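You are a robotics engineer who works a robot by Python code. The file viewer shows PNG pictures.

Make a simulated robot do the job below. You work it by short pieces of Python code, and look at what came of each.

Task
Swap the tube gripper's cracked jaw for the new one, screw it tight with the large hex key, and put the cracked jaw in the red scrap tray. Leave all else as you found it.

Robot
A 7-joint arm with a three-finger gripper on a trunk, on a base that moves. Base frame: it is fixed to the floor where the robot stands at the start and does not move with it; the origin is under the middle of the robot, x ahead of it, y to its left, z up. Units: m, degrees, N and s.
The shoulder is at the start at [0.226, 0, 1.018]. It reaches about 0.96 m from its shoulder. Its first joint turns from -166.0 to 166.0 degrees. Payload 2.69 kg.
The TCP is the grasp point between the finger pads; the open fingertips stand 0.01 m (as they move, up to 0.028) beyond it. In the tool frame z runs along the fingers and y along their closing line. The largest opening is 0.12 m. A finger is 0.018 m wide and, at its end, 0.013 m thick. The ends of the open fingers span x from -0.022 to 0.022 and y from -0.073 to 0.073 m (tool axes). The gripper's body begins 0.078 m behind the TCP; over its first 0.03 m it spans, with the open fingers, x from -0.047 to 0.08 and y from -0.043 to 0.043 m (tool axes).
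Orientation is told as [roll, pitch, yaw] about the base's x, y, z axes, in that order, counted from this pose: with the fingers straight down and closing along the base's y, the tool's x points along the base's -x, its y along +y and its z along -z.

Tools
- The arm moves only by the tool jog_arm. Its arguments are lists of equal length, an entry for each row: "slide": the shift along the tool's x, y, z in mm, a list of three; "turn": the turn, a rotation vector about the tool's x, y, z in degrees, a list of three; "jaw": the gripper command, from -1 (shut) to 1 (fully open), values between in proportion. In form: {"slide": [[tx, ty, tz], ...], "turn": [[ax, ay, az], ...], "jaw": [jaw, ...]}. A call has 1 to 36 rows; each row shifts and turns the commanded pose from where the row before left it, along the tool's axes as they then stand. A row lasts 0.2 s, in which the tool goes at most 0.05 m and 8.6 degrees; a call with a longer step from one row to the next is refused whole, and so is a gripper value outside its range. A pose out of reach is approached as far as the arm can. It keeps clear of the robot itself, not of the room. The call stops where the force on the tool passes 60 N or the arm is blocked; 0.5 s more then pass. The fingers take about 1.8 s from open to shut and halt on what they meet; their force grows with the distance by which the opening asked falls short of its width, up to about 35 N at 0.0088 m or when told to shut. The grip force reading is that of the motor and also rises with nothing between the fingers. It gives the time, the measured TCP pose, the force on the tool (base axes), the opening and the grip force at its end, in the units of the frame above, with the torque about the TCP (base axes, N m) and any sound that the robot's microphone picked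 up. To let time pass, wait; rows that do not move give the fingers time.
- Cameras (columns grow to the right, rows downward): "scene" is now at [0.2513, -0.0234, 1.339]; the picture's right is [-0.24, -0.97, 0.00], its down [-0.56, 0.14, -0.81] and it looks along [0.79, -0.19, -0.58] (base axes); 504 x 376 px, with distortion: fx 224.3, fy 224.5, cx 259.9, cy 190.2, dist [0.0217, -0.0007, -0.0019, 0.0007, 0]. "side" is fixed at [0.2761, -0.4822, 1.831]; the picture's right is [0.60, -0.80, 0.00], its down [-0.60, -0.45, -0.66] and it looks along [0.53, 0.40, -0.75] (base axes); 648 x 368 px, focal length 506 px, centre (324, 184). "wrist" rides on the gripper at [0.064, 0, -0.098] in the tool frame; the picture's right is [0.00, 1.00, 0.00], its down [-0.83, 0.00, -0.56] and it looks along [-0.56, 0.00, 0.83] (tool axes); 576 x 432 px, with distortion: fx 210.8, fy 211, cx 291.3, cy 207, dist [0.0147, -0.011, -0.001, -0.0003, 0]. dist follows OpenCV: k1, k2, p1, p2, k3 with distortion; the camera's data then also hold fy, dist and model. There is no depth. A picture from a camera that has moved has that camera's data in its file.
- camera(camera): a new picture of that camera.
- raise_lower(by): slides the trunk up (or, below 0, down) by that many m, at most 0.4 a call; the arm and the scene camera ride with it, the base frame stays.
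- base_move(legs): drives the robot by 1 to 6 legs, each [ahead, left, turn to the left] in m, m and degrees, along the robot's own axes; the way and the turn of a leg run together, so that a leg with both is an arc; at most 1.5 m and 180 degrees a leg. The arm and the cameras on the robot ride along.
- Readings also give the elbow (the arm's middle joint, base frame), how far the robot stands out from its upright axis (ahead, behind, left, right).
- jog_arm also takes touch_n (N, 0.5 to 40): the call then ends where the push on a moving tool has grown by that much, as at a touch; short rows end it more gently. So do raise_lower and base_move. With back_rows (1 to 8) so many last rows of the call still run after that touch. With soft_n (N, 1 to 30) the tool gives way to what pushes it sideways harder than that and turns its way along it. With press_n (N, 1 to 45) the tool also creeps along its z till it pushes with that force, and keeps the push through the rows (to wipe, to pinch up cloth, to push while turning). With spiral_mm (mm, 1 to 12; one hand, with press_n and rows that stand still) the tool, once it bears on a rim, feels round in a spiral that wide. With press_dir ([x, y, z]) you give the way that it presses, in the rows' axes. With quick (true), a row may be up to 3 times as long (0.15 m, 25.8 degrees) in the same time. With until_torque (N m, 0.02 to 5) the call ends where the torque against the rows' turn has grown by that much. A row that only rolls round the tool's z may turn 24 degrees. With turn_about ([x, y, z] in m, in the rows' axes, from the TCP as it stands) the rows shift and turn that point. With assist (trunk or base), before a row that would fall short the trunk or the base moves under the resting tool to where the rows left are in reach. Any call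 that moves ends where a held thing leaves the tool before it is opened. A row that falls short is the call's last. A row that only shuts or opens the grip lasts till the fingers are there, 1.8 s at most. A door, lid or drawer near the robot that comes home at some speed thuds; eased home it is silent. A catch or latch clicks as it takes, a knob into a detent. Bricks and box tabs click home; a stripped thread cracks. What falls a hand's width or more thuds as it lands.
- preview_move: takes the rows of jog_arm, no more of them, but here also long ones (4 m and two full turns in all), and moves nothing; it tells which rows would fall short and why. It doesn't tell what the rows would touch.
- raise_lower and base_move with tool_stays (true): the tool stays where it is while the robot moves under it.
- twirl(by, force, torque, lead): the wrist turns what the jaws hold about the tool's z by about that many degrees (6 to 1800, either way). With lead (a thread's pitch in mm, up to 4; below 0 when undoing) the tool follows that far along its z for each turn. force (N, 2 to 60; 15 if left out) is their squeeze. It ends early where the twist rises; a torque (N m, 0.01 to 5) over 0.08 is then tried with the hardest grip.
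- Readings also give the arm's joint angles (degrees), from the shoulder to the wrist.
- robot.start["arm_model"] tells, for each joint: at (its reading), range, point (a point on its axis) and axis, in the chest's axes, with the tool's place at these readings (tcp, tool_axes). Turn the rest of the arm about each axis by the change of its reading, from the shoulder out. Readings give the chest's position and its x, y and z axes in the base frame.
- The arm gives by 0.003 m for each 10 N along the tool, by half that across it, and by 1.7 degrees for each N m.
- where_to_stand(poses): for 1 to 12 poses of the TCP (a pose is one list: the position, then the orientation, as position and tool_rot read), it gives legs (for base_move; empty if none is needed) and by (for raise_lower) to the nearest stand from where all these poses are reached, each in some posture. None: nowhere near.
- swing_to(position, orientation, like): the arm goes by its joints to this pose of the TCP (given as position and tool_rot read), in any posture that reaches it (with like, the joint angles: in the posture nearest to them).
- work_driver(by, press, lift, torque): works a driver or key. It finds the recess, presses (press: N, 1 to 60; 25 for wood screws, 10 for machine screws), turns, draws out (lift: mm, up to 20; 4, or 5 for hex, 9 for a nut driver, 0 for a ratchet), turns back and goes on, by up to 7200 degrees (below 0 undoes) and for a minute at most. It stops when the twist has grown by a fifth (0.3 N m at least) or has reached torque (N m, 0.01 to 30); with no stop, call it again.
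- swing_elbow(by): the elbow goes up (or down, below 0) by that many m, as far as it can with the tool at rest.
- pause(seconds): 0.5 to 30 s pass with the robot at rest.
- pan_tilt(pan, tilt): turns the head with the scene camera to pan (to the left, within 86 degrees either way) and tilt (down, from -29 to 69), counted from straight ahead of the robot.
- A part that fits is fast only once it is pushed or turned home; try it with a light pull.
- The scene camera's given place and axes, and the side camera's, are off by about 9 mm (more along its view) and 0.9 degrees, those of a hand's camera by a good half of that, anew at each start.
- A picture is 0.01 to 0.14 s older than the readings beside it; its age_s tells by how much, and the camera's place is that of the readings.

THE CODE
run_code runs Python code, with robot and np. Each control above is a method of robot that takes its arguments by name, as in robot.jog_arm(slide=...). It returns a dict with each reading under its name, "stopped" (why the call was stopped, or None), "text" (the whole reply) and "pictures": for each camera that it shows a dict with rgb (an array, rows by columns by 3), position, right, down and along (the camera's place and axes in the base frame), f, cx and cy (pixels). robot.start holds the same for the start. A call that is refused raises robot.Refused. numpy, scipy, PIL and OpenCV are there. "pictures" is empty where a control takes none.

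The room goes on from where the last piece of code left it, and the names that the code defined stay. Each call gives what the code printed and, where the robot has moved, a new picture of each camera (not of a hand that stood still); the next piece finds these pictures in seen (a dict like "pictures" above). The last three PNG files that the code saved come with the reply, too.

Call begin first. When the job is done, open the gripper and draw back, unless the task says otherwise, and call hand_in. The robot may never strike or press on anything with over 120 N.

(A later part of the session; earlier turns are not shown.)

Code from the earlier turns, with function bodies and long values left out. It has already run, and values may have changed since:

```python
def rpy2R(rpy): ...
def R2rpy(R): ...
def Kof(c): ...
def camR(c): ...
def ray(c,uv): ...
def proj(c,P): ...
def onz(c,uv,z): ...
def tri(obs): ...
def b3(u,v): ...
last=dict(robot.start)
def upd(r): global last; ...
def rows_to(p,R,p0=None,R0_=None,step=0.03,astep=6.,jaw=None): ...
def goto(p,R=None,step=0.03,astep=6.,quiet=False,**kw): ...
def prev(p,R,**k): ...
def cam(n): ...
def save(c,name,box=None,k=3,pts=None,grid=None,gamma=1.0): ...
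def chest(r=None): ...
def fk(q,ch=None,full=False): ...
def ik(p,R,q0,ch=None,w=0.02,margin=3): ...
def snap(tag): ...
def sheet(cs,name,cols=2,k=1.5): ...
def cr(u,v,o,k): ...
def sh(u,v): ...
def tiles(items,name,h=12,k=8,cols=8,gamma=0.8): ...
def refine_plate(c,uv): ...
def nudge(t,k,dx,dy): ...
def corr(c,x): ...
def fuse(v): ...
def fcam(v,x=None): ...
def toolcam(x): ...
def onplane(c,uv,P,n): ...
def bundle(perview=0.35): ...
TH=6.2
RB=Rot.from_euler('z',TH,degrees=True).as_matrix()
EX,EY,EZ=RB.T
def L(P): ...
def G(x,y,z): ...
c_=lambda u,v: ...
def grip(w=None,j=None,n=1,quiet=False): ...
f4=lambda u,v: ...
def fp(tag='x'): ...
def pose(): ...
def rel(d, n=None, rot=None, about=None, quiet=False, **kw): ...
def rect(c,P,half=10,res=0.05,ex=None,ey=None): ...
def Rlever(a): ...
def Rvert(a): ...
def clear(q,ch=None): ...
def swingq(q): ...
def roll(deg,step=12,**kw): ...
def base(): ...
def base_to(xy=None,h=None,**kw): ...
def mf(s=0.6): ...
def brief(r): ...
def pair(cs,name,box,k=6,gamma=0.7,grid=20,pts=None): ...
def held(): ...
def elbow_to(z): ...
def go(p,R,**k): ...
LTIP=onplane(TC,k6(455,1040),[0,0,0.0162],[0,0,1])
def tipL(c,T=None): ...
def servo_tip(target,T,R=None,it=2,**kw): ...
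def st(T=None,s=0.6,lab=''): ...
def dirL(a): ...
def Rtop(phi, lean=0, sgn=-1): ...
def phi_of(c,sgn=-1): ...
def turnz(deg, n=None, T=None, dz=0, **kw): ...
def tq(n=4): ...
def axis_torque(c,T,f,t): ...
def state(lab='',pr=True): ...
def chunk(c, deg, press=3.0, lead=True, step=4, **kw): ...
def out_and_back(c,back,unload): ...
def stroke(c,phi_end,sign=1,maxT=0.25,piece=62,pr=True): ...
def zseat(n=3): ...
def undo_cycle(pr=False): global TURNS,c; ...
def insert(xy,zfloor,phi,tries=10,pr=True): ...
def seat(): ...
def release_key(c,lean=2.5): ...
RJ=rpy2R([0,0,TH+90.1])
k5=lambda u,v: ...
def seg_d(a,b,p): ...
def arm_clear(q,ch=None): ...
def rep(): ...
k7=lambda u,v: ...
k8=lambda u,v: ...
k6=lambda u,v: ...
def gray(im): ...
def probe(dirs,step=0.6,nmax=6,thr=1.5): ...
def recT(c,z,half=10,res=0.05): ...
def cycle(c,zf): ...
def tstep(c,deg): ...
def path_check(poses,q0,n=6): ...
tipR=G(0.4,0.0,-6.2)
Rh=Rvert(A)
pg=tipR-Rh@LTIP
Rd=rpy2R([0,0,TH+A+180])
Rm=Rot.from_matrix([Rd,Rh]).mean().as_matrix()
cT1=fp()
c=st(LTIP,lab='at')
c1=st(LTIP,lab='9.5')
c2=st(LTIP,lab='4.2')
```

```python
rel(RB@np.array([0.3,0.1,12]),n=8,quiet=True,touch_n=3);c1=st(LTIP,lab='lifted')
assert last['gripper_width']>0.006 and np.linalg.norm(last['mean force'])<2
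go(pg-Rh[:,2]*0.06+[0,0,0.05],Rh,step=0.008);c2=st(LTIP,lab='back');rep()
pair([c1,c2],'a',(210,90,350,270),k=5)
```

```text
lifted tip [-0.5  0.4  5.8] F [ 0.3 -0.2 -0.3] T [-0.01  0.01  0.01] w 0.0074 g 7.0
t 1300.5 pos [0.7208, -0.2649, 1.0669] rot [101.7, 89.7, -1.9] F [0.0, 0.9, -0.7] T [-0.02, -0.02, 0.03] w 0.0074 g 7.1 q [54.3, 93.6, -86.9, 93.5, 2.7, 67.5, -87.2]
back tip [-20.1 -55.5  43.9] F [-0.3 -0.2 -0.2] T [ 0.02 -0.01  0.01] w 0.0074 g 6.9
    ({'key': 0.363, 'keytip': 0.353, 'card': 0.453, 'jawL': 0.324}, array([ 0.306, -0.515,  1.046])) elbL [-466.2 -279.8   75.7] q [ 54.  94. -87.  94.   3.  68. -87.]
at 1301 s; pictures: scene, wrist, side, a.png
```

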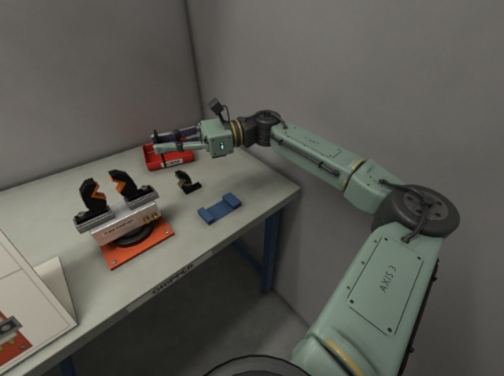

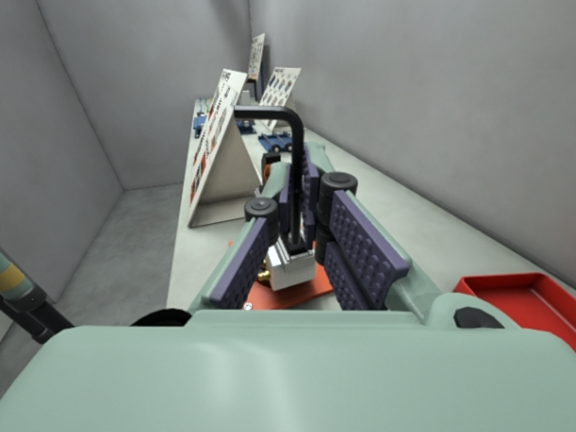

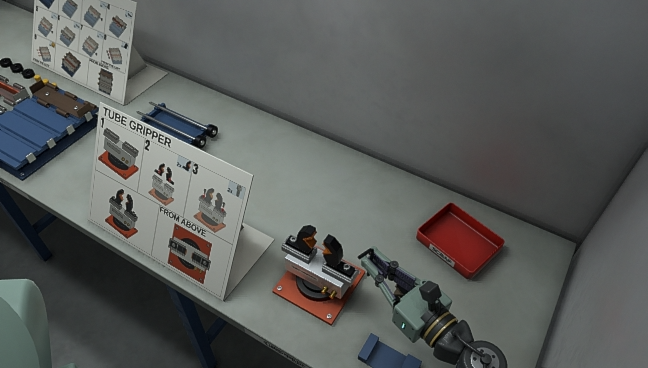

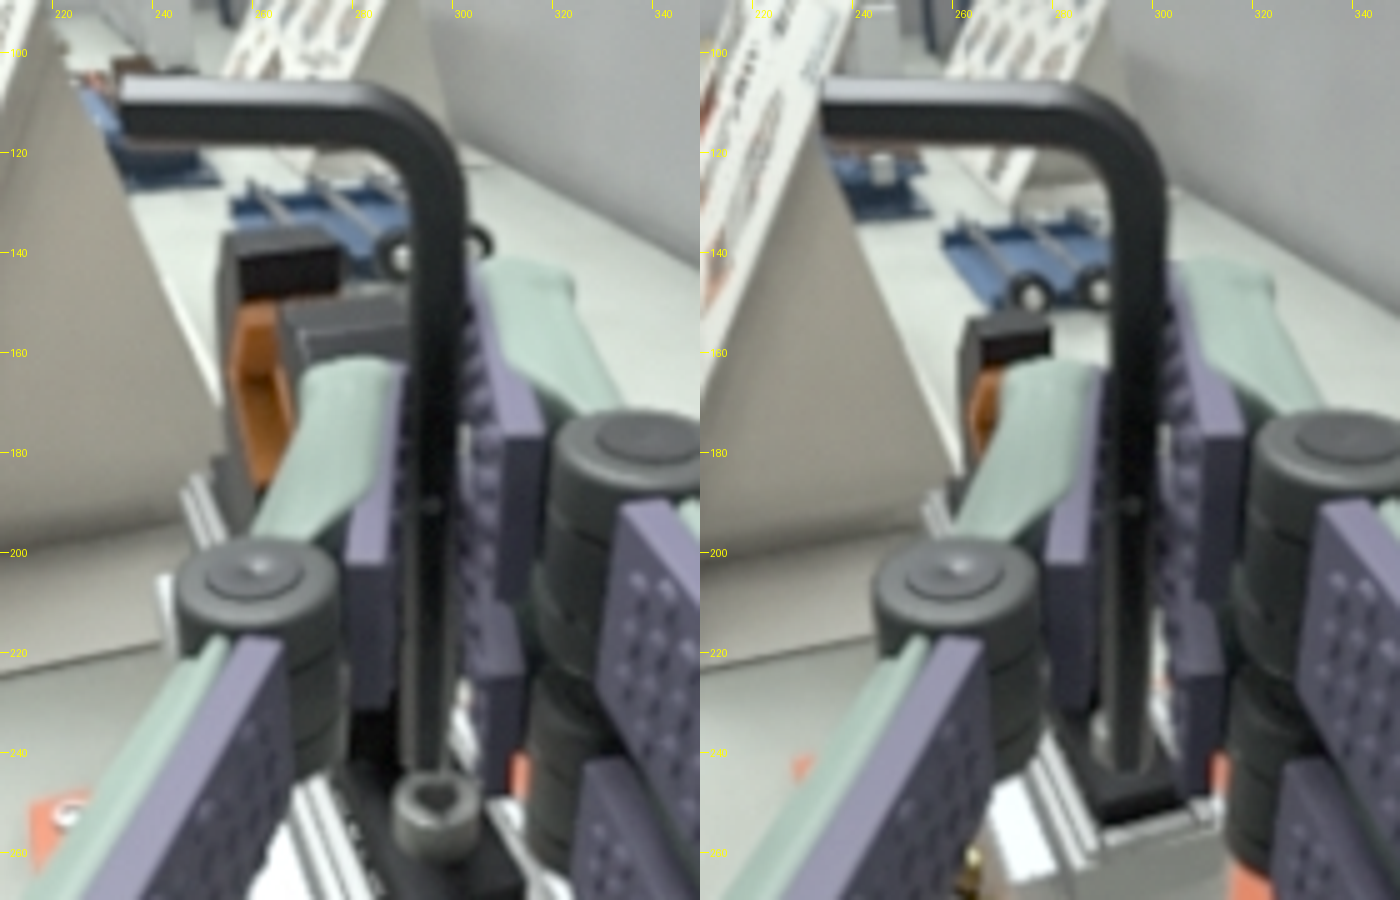

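```python
pd=G(-20,-110,90)
go((pose()[0]+pd)/2,Rm,astep=3);rep();assert last['gripper_width']>0.0058
go(pd,Rd,astep=3);rep();assert last['gripper_width']>0.0058
r=roll(256.2-92.5,step=6);brief(r);rep()
c=st(LTIP,lab='down')
save(c,'a',box=(180,0,420,270),k=3,gamma=0.7,grid=20)
```

```text
t 1304.6 pos [0.7264, -0.2849, 1.0638] rot [-0.2, 45.0, -104.2] F [-0.3, 1.1, 0.9] T [-0.01, 0.0, -0.02] w 0.0074 g 7.0 q [48.9, 112.6, -81.9, 86.5, -26.7, 79.7, -66.0]
    ({'key': 0.35, 'keytip': 0.343, 'card': 0.415, 'jawL': 0.324}, array([ 0.333, -0.479,  1.16 ])) elbL [-432.9 -242.2  191. ] q [ 49. 113. -82.  86. -27.  80. -66.]
t 1308.1 pos [0.7329, -0.3018, 1.0601] rot [0.0, 0.1, -104.1] F [-0.2, 0.3, -0.3] T [-0.03, 0.01, 0.0] w 0.0074 g 6.7 q [33.3, 119.1, -78.8, 83.2, -61.6, 103.0, -50.2]
    ({'key': 0.265, 'keytip': 0.265, 'card': 0.302, 'jawL': 0.256}, array([ 0.407, -0.423,  1.198])) elbL [-355.5 -197.7  228.6] q [ 33. 119. -79.  83. -62. 103. -50.]
t 1314.1 pos [0.7323, -0.302, 1.0607] rot [-0.1, 0.0, 92.2] F [-0.3, 0.8, -0.5] T [-0.01, -0.03, -0.02] w 0.0074 g 6.5 q [33.2, 117.5, -77.3, 83.7, -63.2, 104.0, 114.4]
    ({'key': 0.266, 'keytip': 0.265, 'card': 0.303, 'jawL': 0.257}, array([ 0.409, -0.428,  1.192])) elbL [-354.2 -200.7  225.3] q [ 33. 118. -77.  84. -63. 104. 114.]
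down tip [-16.1 -57.1  74.1] F [ 0.  -0.4 -0.2] T [-0.03  0.02  0.03] w 0.0074 g 6.8
at 1315 s; pictures: scene, wrist, side, a.png
```

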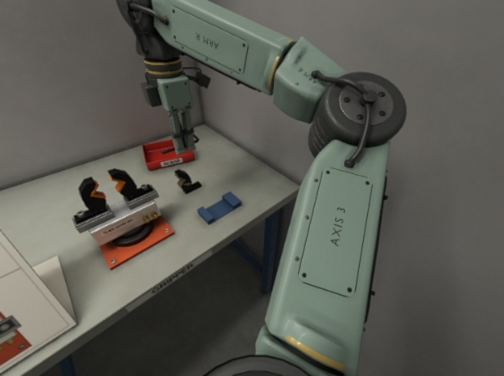

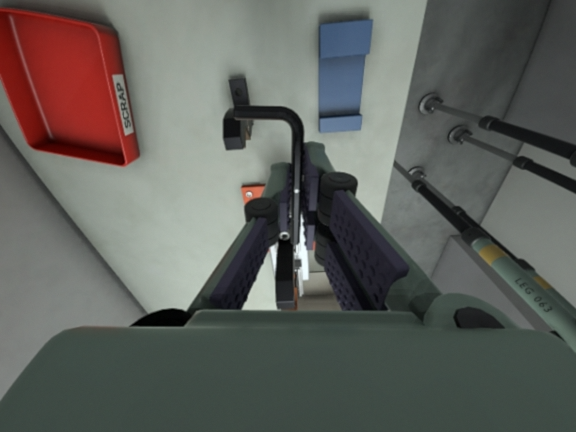

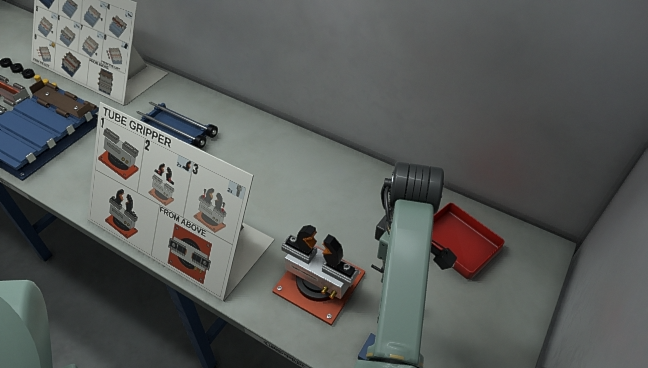

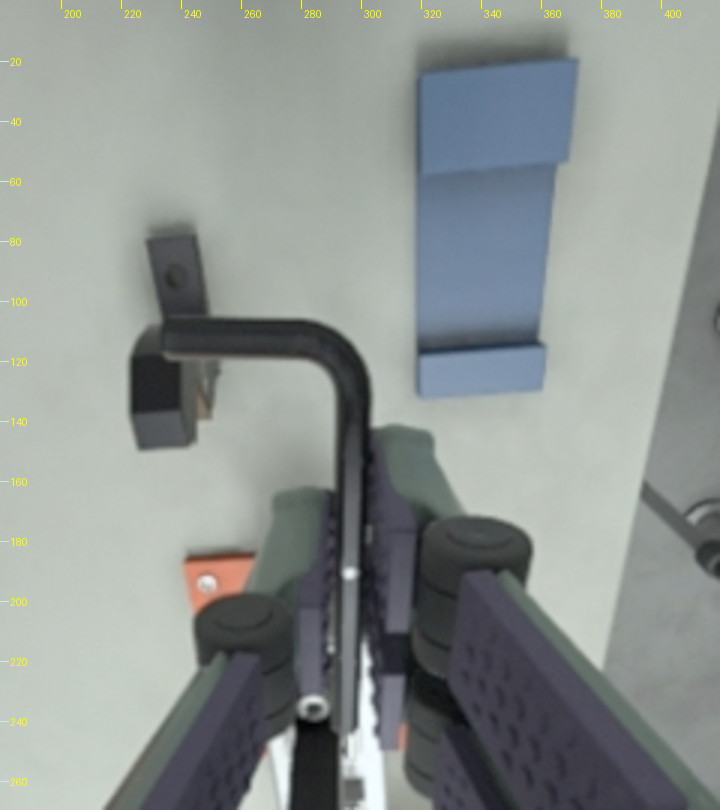

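```python
Rk=rpy2R([0,0,92.5]);pk=G(-97.5,-148,0);pk[2]=0.8875
go(pk+[0,0,0.08],Rk);rep()
go(pk+[0,0,0.012],Rk,step=0.008,touch_n=3);rep()
c=st(LTIP,lab='over holder');print(L(c['tp']),c['tp'],last['elbow'])
save(c,'a',box=(200,70,400,280),k=4,gamma=0.7,grid=20)
```

```text
t 1317.3 pos [0.66, -0.3494, 0.9667] rot [-0.1, 0.0, 92.3] F [-0.7, 1.0, -0.6] T [0.01, -0.04, -0.02] w 0.0074 g 7.0 q [50.0, 110.0, -77.4, 104.6, -67.4, 96.3, 115.5]
    ({'key': 0.256, 'keytip': 0.246, 'card': 0.319, 'jawL': 0.235}, array([ 0.328, -0.486,  1.149])) elbL [-443.7 -249.8  177.4] q [ 50. 110. -77. 105. -67.  96. 116.]
t 1320.4 pos [0.6581, -0.3478, 0.9008] rot [-0.1, 0.0, 92.7] F [0.2, 0.2, -0.2] T [0.04, 0.0, -0.02] w 0.0074 g 6.9 q [50.3, 105.8, -83.4, 109.2, -73.0, 90.8, 116.7]
    ({'key': 0.231, 'keytip': 0.22, 'card': 0.308, 'jawL': 0.202}, array([ 0.329, -0.496,  1.121])) elbL [-444.2 -255.6  150. ] q [ 50. 106. -83. 109. -73.  91. 117.]
over holder tip [-95.5 -94.7 -86.3] F [0.3 0.1 0.1] T [0.   0.01 0.01] w 0.0074 g 6.8
[ -98.4 -147.3  -70.1] [ 0.658  -0.3483  0.9006] [0.326, -0.4932, 1.1207]
at 1321 s; pictures: scene, wrist, side, a.png
```

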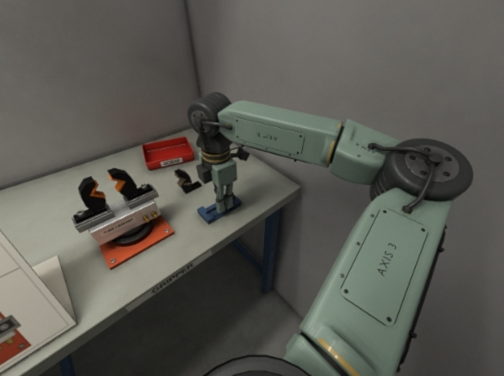

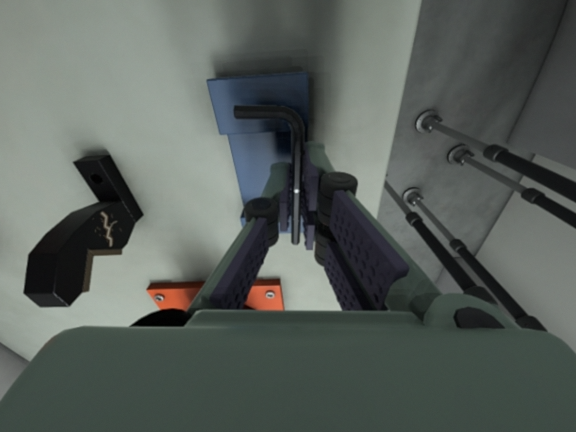

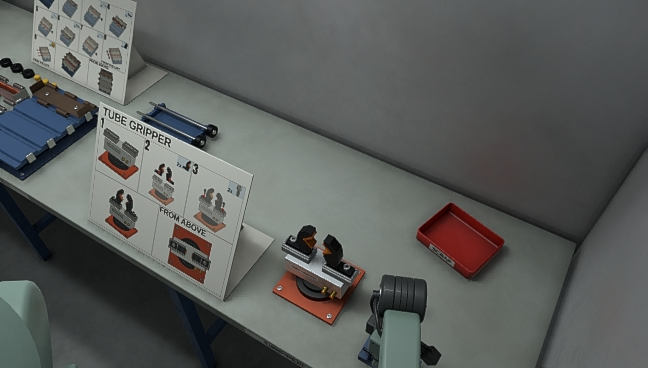

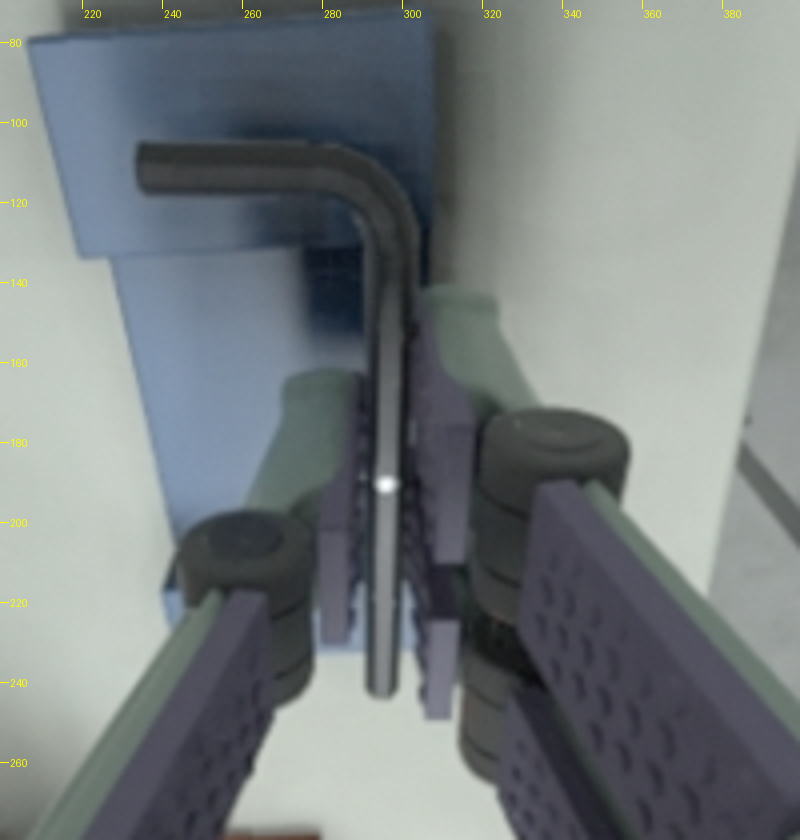

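```python
rel(RB@np.array([1.5,1.0,-7]),n=5,quiet=True,touch_n=2.5);c=st(LTIP,lab='low')
r=rel([0,0,-9],n=18,quiet=True,touch_n=2.0);c1=st(LTIP,lab='touch');print(c1['tp'])
save(c1,'a',box=(200,70,400,280),k=4,gamma=0.7,grid=20)
```

```text
low tip [-93.6 -95.3 -93.8] F [-0.  -0.   0.1] T [-0.02  0.   -0.05] w 0.0074 g 6.1
t 1326.6 pos [0.661, -0.3473, 0.8869] rot [-0.1, 0.0, 92.7] F [0.6, -0.1, 0.7] T [-0.01, -0.03, 0.01] w 0.0074 g 7.4 q [50.0, 104.9, -84.9, 109.6, -74.2, 89.6, 117.0]
   | stopped in row 16: the force on the tool changed by as much as was asked; the commanded pose now lies on the row's line, as far along as the tool got
touch tip [-93.  -94.9 -99.9] F [-0.4  0.1  0.4] T [-0.03  0.   -0.01] w 0.0074 g 6.8
[ 0.6604 -0.3482  0.887 ]
at 1327 s; pictures: scene, wrist, side, a.png
```

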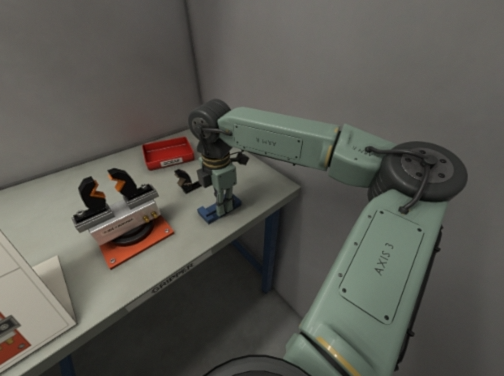

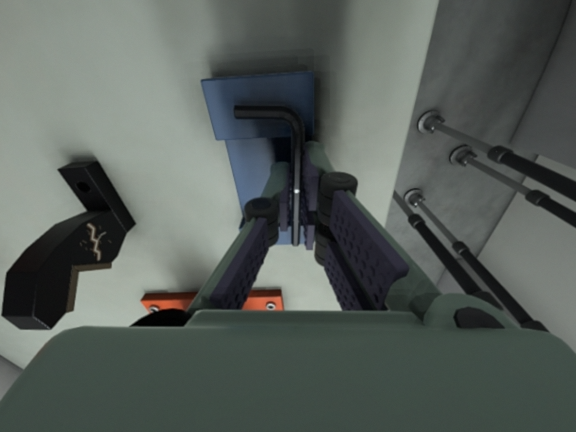

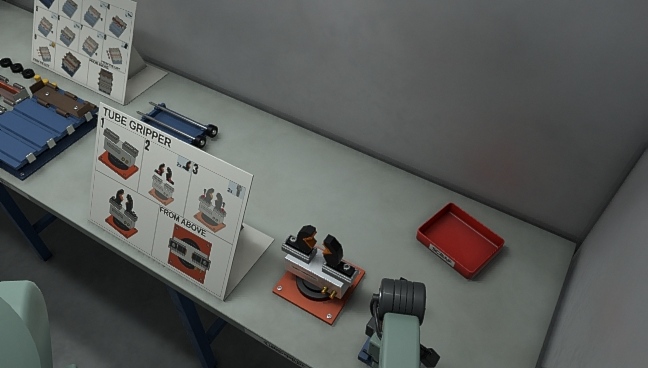

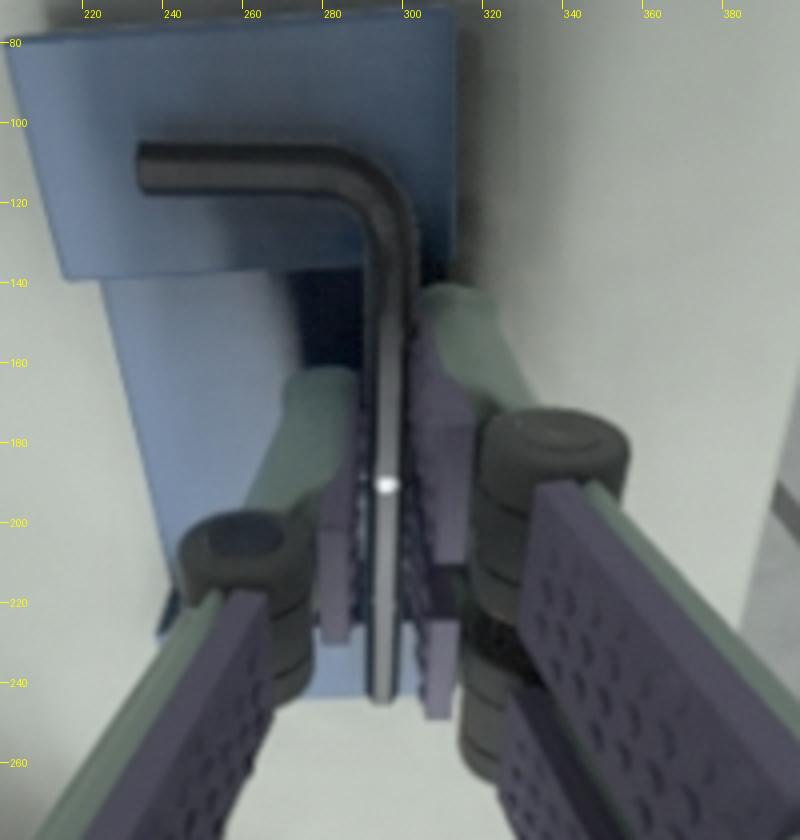

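```python
grip(0.012,n=4,quiet=True);grip(0.022,n=4);c1=st(LTIP,lab='open')
rel([0,0,40],n=8,quiet=True,touch_n=3);grip(0.04,n=3,quiet=True);c2=st(LTIP,lab='up')
cK=c2
pair([c1,c2],'a',(200,50,400,280),k=4)
```

```text
t 1329.6 pos [0.661, -0.3473, 0.8869] rot [-0.1, 0.0, 92.7] F [-0.08, 0.1, 0.02] T [0.01, 0.04, -0.02] w 0.0224 g 0.0 q [50.0, 105.0, -84.9, 109.6, -74.3, 89.6, 117.0]
open tip [-93.  -94.9 -99.9] F [-0.3 -0.2  0.2] T [-0.02  0.02 -0.01] w 0.0224 g 0.1
up tip [-93.9 -93.9 -60.8] F [-0.3 -0.  -0.3] T [ 0.03 -0.02  0.  ] w 0.0405 g 0.1
at 1334 s; pictures: scene, wrist, side, a.png
```

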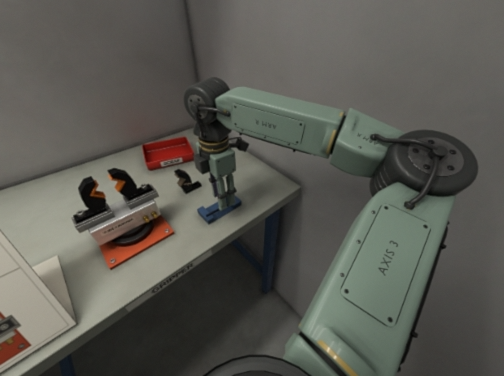

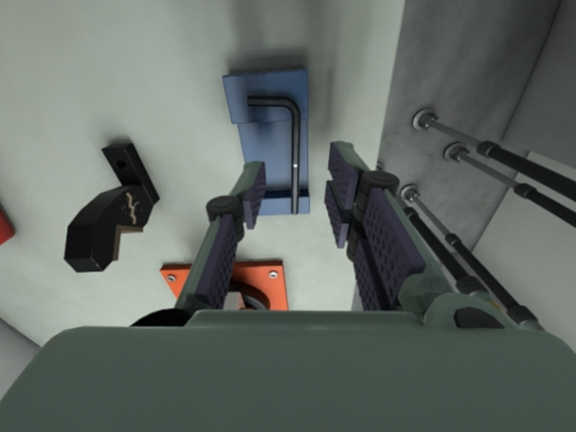

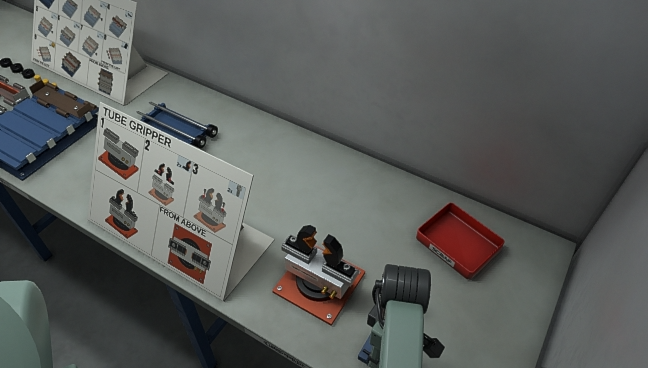

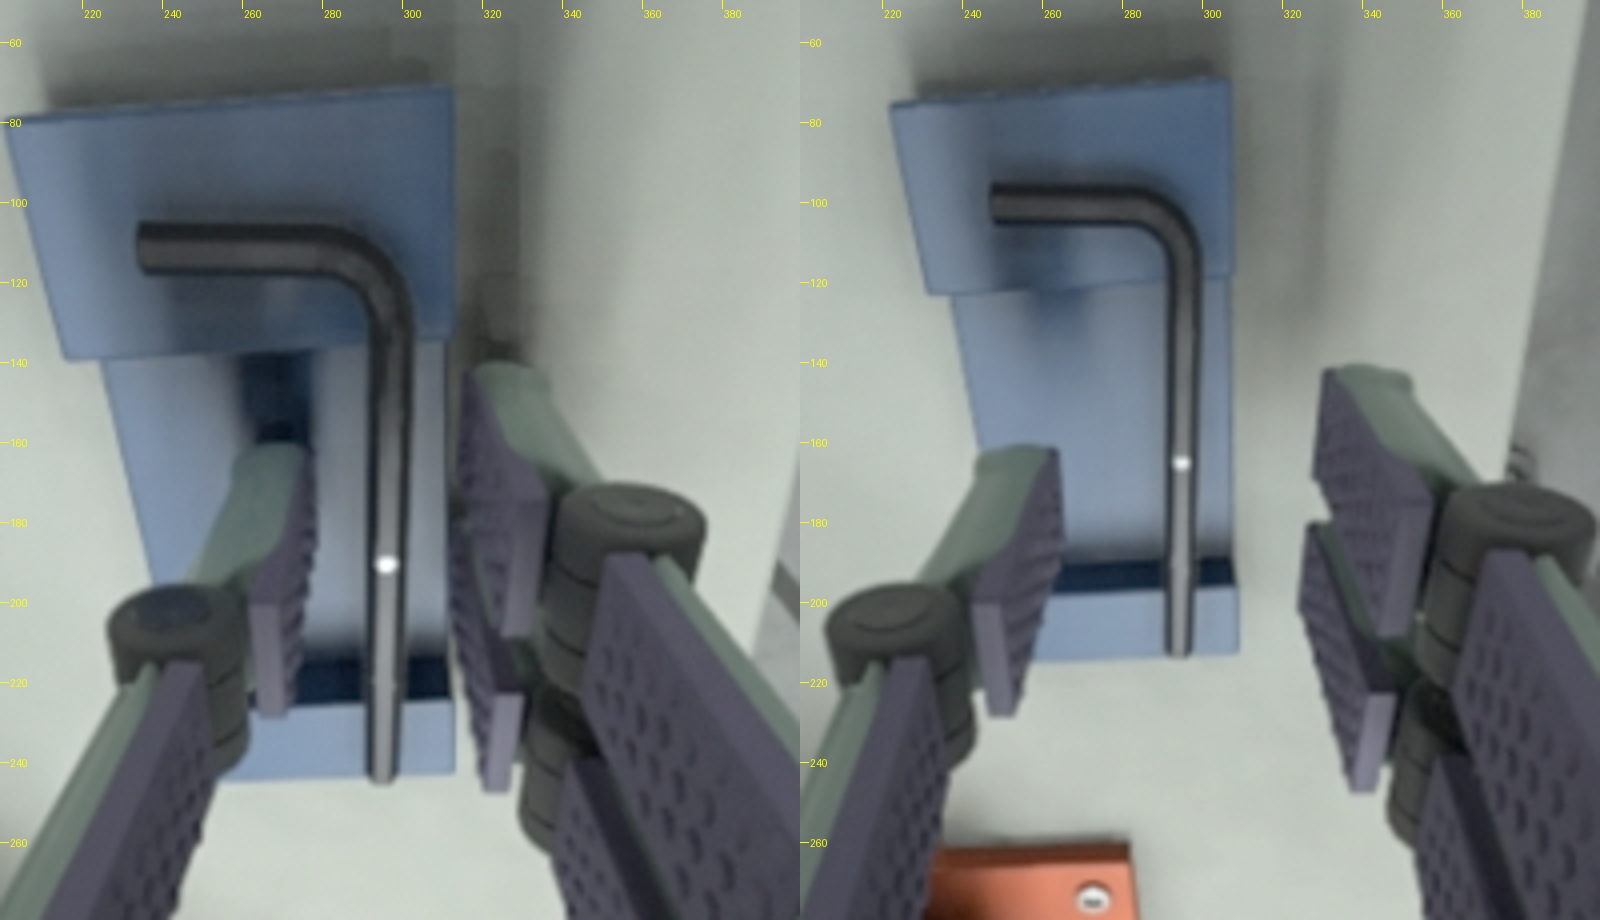

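```python
rel([0,0,70],n=6,quiet=True)
go(G(49.4,-113.8,30),RJ);rep()
mf(0.6);cT2=fp()
save(cT1,'a',box=(400,140,560,290),k=6,gamma=0.8,grid=20)
save(cT2,'b',box=(0,0,260,260),k=4,gamma=0.8,grid=20)
```

```text
t 1338.8 pos [0.8017, -0.297, 1.0013] rot [0.0, 0.5, 96.3] F [-0.7, -0.7, 0.3] T [-0.01, -0.03, 0.03] w 0.0405 g 0.1 q [22.7, 113.0, -86.0, 73.7, -69.1, 100.0, 106.7]
    ({'key': 0.232, 'keytip': 0.239, 'card': 0.283, 'jawL': 0.216}, array([ 0.465, -0.405,  1.162])) elbL [-296.6 -181.2  188.6] q [ 23. 113. -86.  74. -69. 100. 107.]
at 1339 s; pictures: scene, wrist, side, a.png, b.png
```

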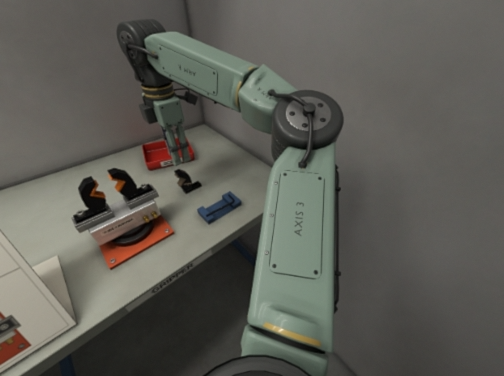

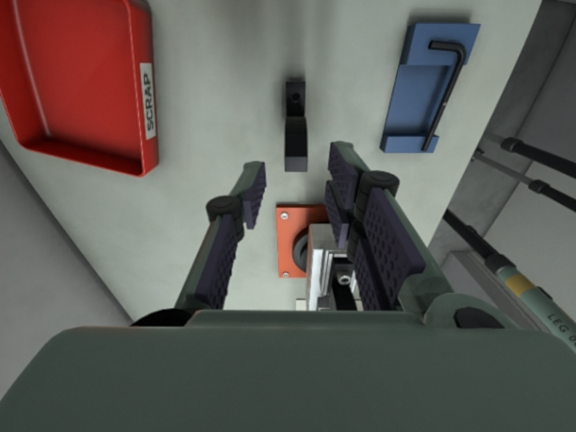

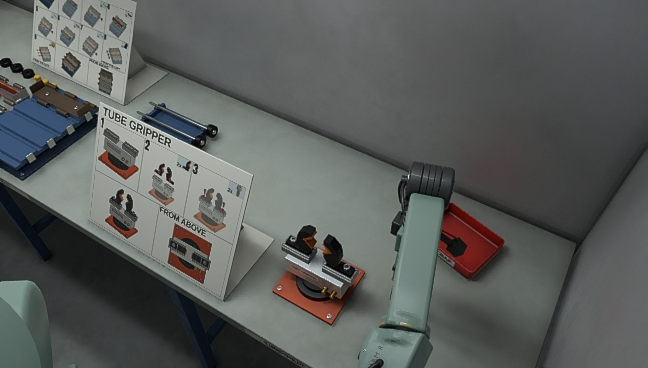

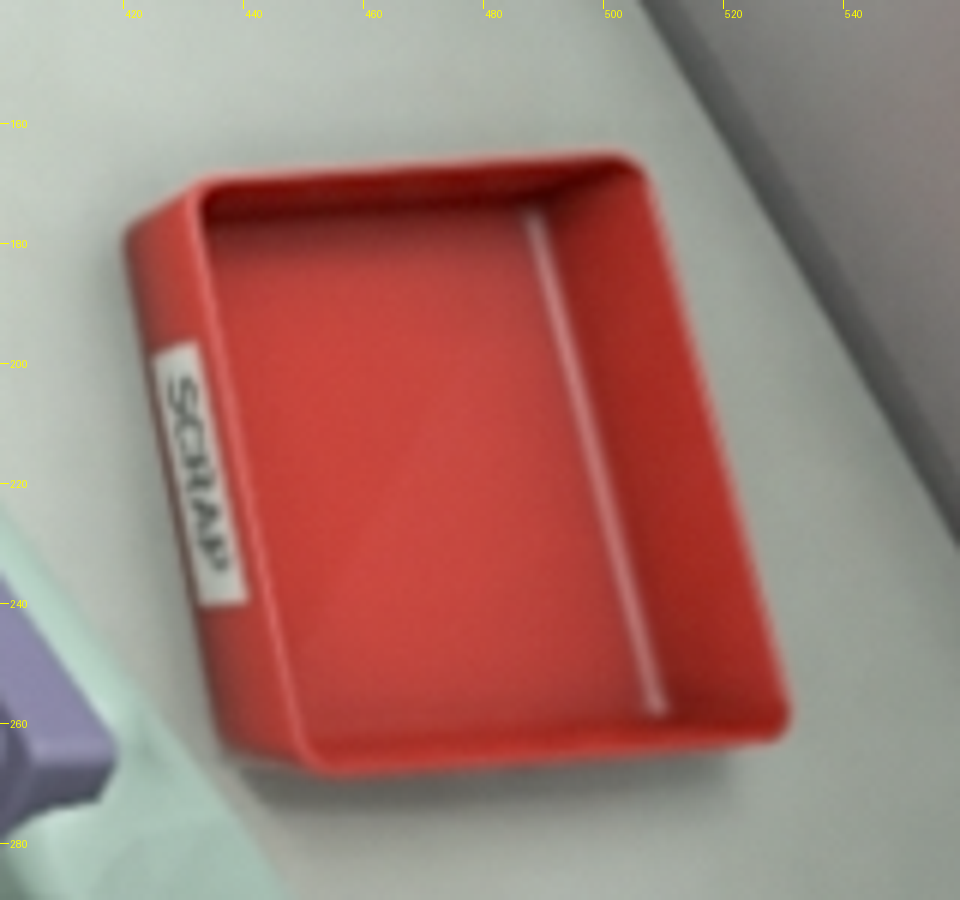

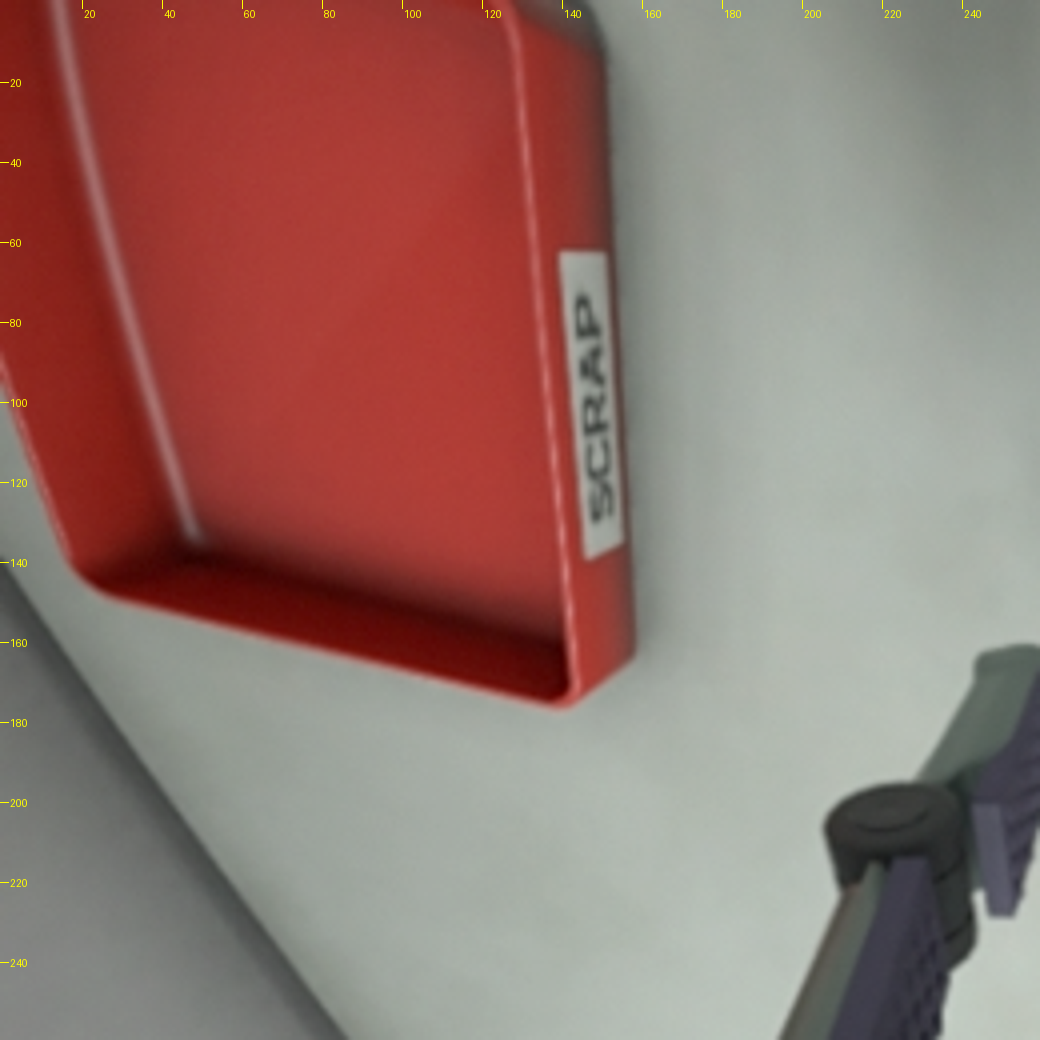

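```python
try:
    print(tri([(cT1,(431.5,169.5)),(cT2,(143,177))]),tri([(cT1,(506,164.5)),(cT2,(19,147))]))
except Exception as e: print(e)
for z in (0.885,):
    cs_=[onplane(cT1,uv,np.array([0,0,z]),[0,0,1]) for uv in [(431.5,169.5),(506,164.5),(532.5,262.5),(450.5,269)]]
    print([L(x) for x in cs_],L(np.mean(cs_,0)))
    print([L(onplane(cT2,uv,np.array([0,0,z]),[0,0,1])) for uv in [(143,177),(19,147),(127,0)]])
TR=np.mean(cs_,0)
for x in (215,230,240):
    for yaw in (TH+90,TH+100):
        p=G(x,-150,-48);R=rpy2R([0,0,yaw])
        print(x,yaw,ik(p,R,last['joint angles'])[1:],ik(p+[0,0,0.05],R,last['joint angles'])[1:])
print(robot.where_to_stand(poses=[[*G(235,-150,-48),0,0,TH+100],[*G(235,-150,10),0,0,TH+100]])['text'])
print(last['text'])
```

```text
(array([ 0.9689, -0.2327,  0.8846]), [0.0004, 0.0004]) (array([ 1.0932, -0.2537,  0.8845]), [0.0, 0.0])
[array([223.3, -66. , -85.7]), array([ 343.9, -100.3,  -85.7]), array([ 300.7, -252.9,  -85.7]), array([ 177.7, -218.1,  -85.7])] [ 261.4 -159.3  -85.7]
[array([222.4, -66.3, -85.7]), array([ 343.8, -100.5,  -85.7]), array([ 179. , -214.1,  -85.7])]
215 96.2 (np.float64(12.995341337788261), np.float64(5.9105107184509755)) (np.float64(16.8901624715215), np.float64(7.652842554850932))
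215 106.2 (np.float64(12.992139241650474), np.float64(5.909055150597184)) (np.float64(16.886968796071248), np.float64(7.651385756703802))
230 96.2 (np.float64(17.8553731746955), np.float64(8.14288523084408)) (np.float64(21.670341812352387), np.float64(9.860661780653645))
230 106.2 (np.float64(17.85217431397019), np.float64(8.141423423430254)) (np.float64(21.66707506960278), np.float64(9.859211958876783))
240 96.2 (np.float64(21.10238213512181), np.float64(9.631707471401105)) (np.float64(24.85961097461664), np.float64(11.333033926264546))
240 106.2 (np.float64(21.099208427200285), np.float64(9.630238466091159)) (np.float64(24.85640834496132), np.float64(11.331567341403796))
legs: [[0.225, 0.075, 0.0]]
by: 0.0
time_s: 1339.4
position: [0.8017, -0.297, 1.0015]
tool_rot: [-0.1, 0.5, 96.3]
wrist_force: [0.1, -0.5, 0.6]
mean force: [-0.47, 0.27, 0.03]
torque: [0.02, 0.02, -0.01]
gripper_width: 0.0405
grasp_force: 0.2
joint angles: [22.8, 113.0, -85.9, 73.7, -69.2, 100.0, 106.8]
elbow: [0.4647, -0.4033, 1.1593]
trunk travel left (down, up): [-0.595, 0.018]
robot x, y, heading: [0.0433, -0.0431, -30.5]
stands out: [0.842, 0.306, 0.306, 0.306]
chest position: [0.1525, -0.1104, 1.0188]
chest axes: [[0.8619, -0.5071, 0.0], [0.5071, 0.8619, 0.0], [0.0, 0.0, 1.0]]
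head pan, tilt: [-5.0, 41.9]
stops so far: 1
at 1339 s; pictures: scene, wrist, side
```

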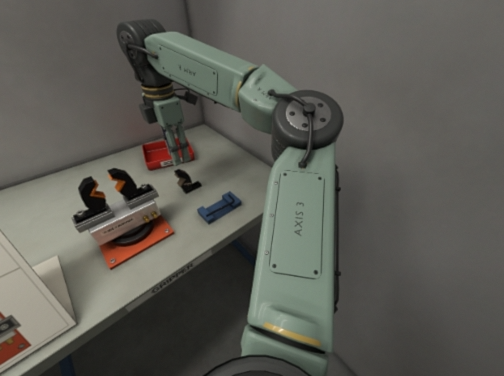

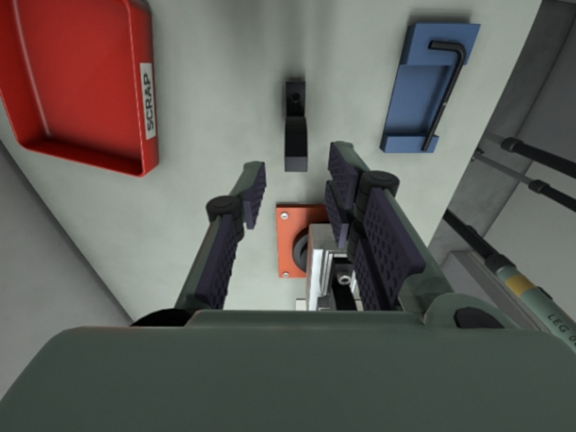

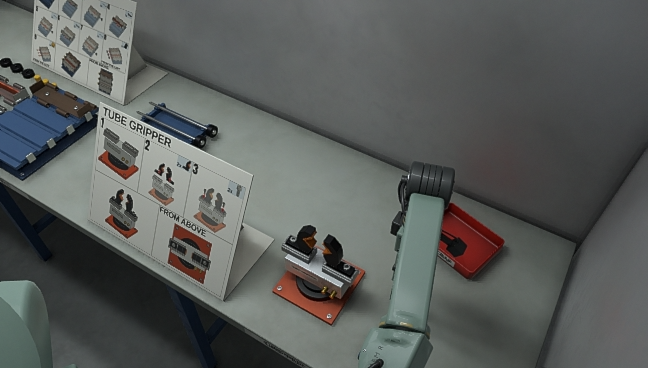

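```python
c=servo_tip(G(49.4,-113.8,0),np.zeros(3),RJ,it=2,touch_n=3)
P=np.array([G(49.5,-145,-109.7)])
c=servo_tip(G(49.4,-113.8,-51),np.zeros(3),RJ,it=2,touch_n=3)
c=st(np.zeros(3),lab='at jaw')
save(c,'a',box=(220,70,380,260),k=4,gamma=0.6,grid=20,pts=proj(c,P))
```

```text
at jaw tip [  49.6 -113.6  -50.5] F [-0.2  0.4 -0.3] T [-0.01 -0.01 -0.01] w 0.0405 g 0.2
at 1346 s; pictures: scene, wrist, side, a.png
```

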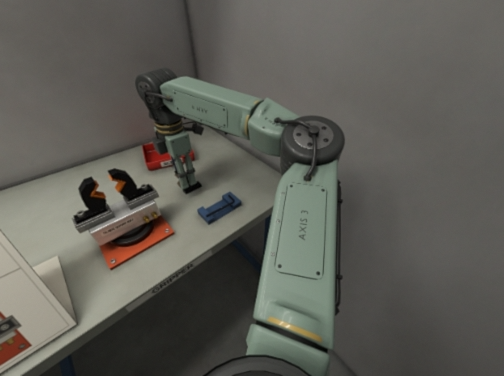

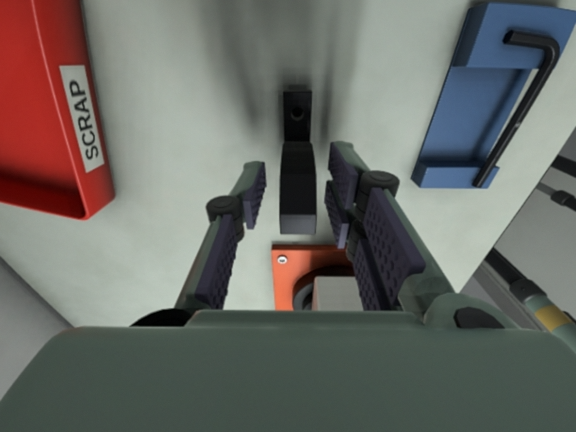

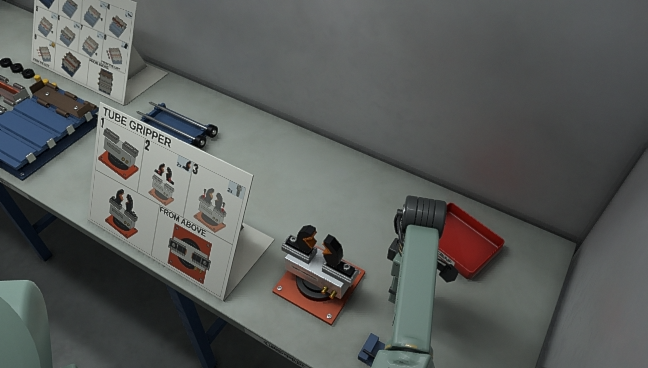

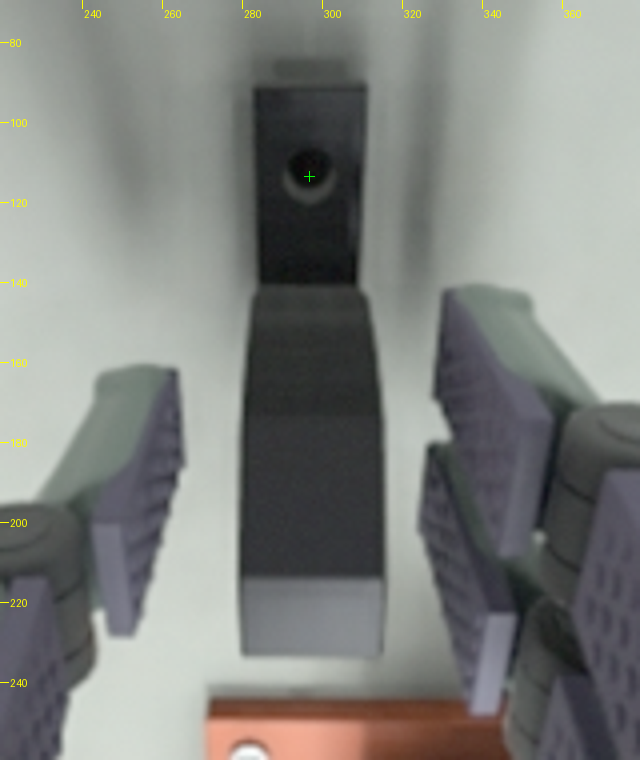

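```python
grip(0.026,n=3,quiet=True);grip(0.012,n=6);c1=st(np.zeros(3),lab='gripped')
rel([0,0,12],n=5,quiet=True);c2=st(np.zeros(3),lab='lift')
assert last['gripper_width']>0.017
rel([0,0,60],n=8,quiet=True);c3=st(np.zeros(3),lab='lift2');rep()
pair([c1,c3],'a',(220,70,380,260),k=4,gamma=0.6)
```

```text
t 1349.3 pos [0.8012, -0.2983, 0.9211] rot [-0.5, 0.2, 96.3] F [-0.3, 0.09, 0.02] T [0.01, -0.03, -0.02] w 0.0201 g 34.6 q [25.1, 106.4, -88.8, 80.7, -74.2, 93.4, 109.5]
gripped tip [  49.4 -113.6  -50.6] F [ 0.  -0.1  0.1] T [-0.03 -0.02 -0.03] w 0.0201 g 34.6
lift tip [  50.2 -114.5  -38.2] F [-0.2 -0.2 -4.1] T [-0.   -0.02  0.02] w 0.0201 g 34.8
lift2 tip [  50.8 -114.8   20.9] F [-0.  -0.1 -3.7] T [ 0.02 -0.02  0.02] w 0.0201 g 34.9
    ({'key': 0.229, 'keytip': 0.236, 'card': 0.283, 'jawL': 0.211}, array([ 0.464, -0.408,  1.154])) elbL [-296.7 -186.6  185.8] q [ 23. 112. -85.  75. -70.  99. 107.]
at 1354 s; pictures: scene, wrist, side, a.png
```

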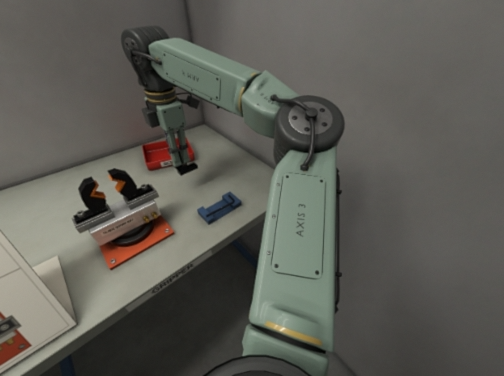

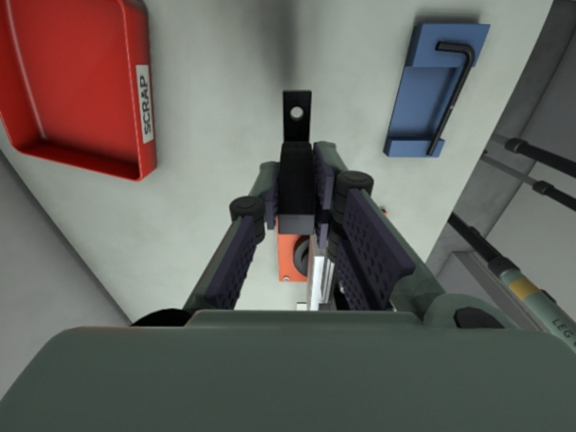

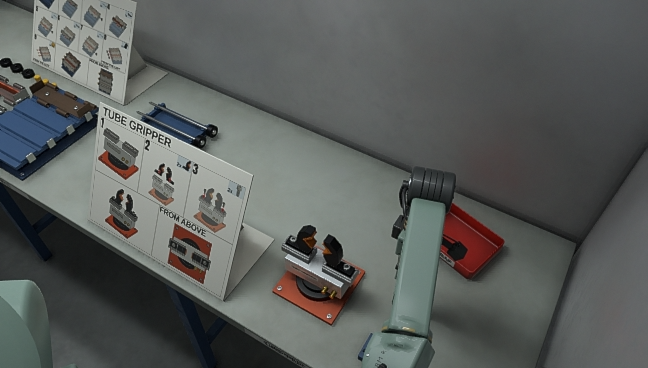

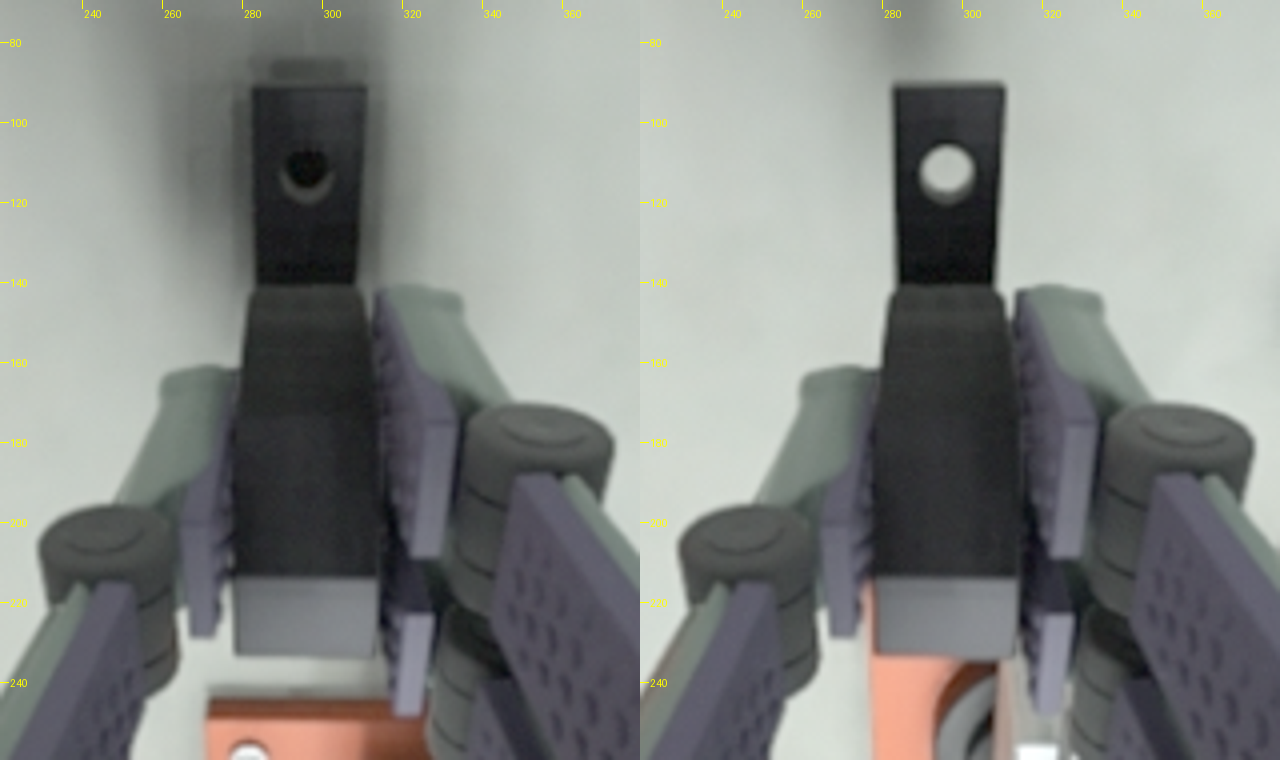

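```python
r=base_to((0.125,-0.06),touch_n=8)
assert not r['stopped']
r=base_to((0.205,-0.08),touch_n=8)
c=st(np.zeros(3),lab='moved');rep()
```

```text
t 1356.9 pos [0.8832, -0.3153, 0.9917] rot [-0.4, 0.0, 96.3] F [0.7, -0.3, -3.0] T [0.02, 0.03, -0.02] w 0.0201 g 34.6 q [23.3, 111.6, -85.4, 74.7, -70.3, 99.4, 107.1]
  base [0.1264, -0.0632, -30.4] [0.844, 0.306, 0.306, 0.306] tcpL [ 129.  -138.9   21. ] elbL [-219.3 -208.9  184.4]
t 1359.2 pos [0.9611, -0.3323, 0.9924] rot [-0.4, 0.1, 96.3] F [0.1, -0.3, -4.1] T [0.03, 0.01, -0.02] w 0.0201 g 34.5 q [23.3, 111.6, -85.4, 74.7, -70.3, 99.4, 107.1]
  base [0.2024, -0.0793, -30.3] [0.844, 0.306, 0.306, 0.306] tcpL [ 204.6 -164.2   21.7] elbL [-145.3 -236.8  185.2]
moved tip [ 205.2 -164.2   20.8] F [-0.  -0.1 -4. ] T [0.   0.02 0.04] w 0.0201 g 35.0
    ({'key': 0.267, 'keytip': 0.237, 'card': 0.329, 'jawL': 0.249}, array([ 0.623, -0.442,  1.154])) elbL [-145.3 -236.8  185.2] q [ 23. 112. -85.  75. -70.  99. 107.]
at 1360 s; pictures: scene, wrist, side
```

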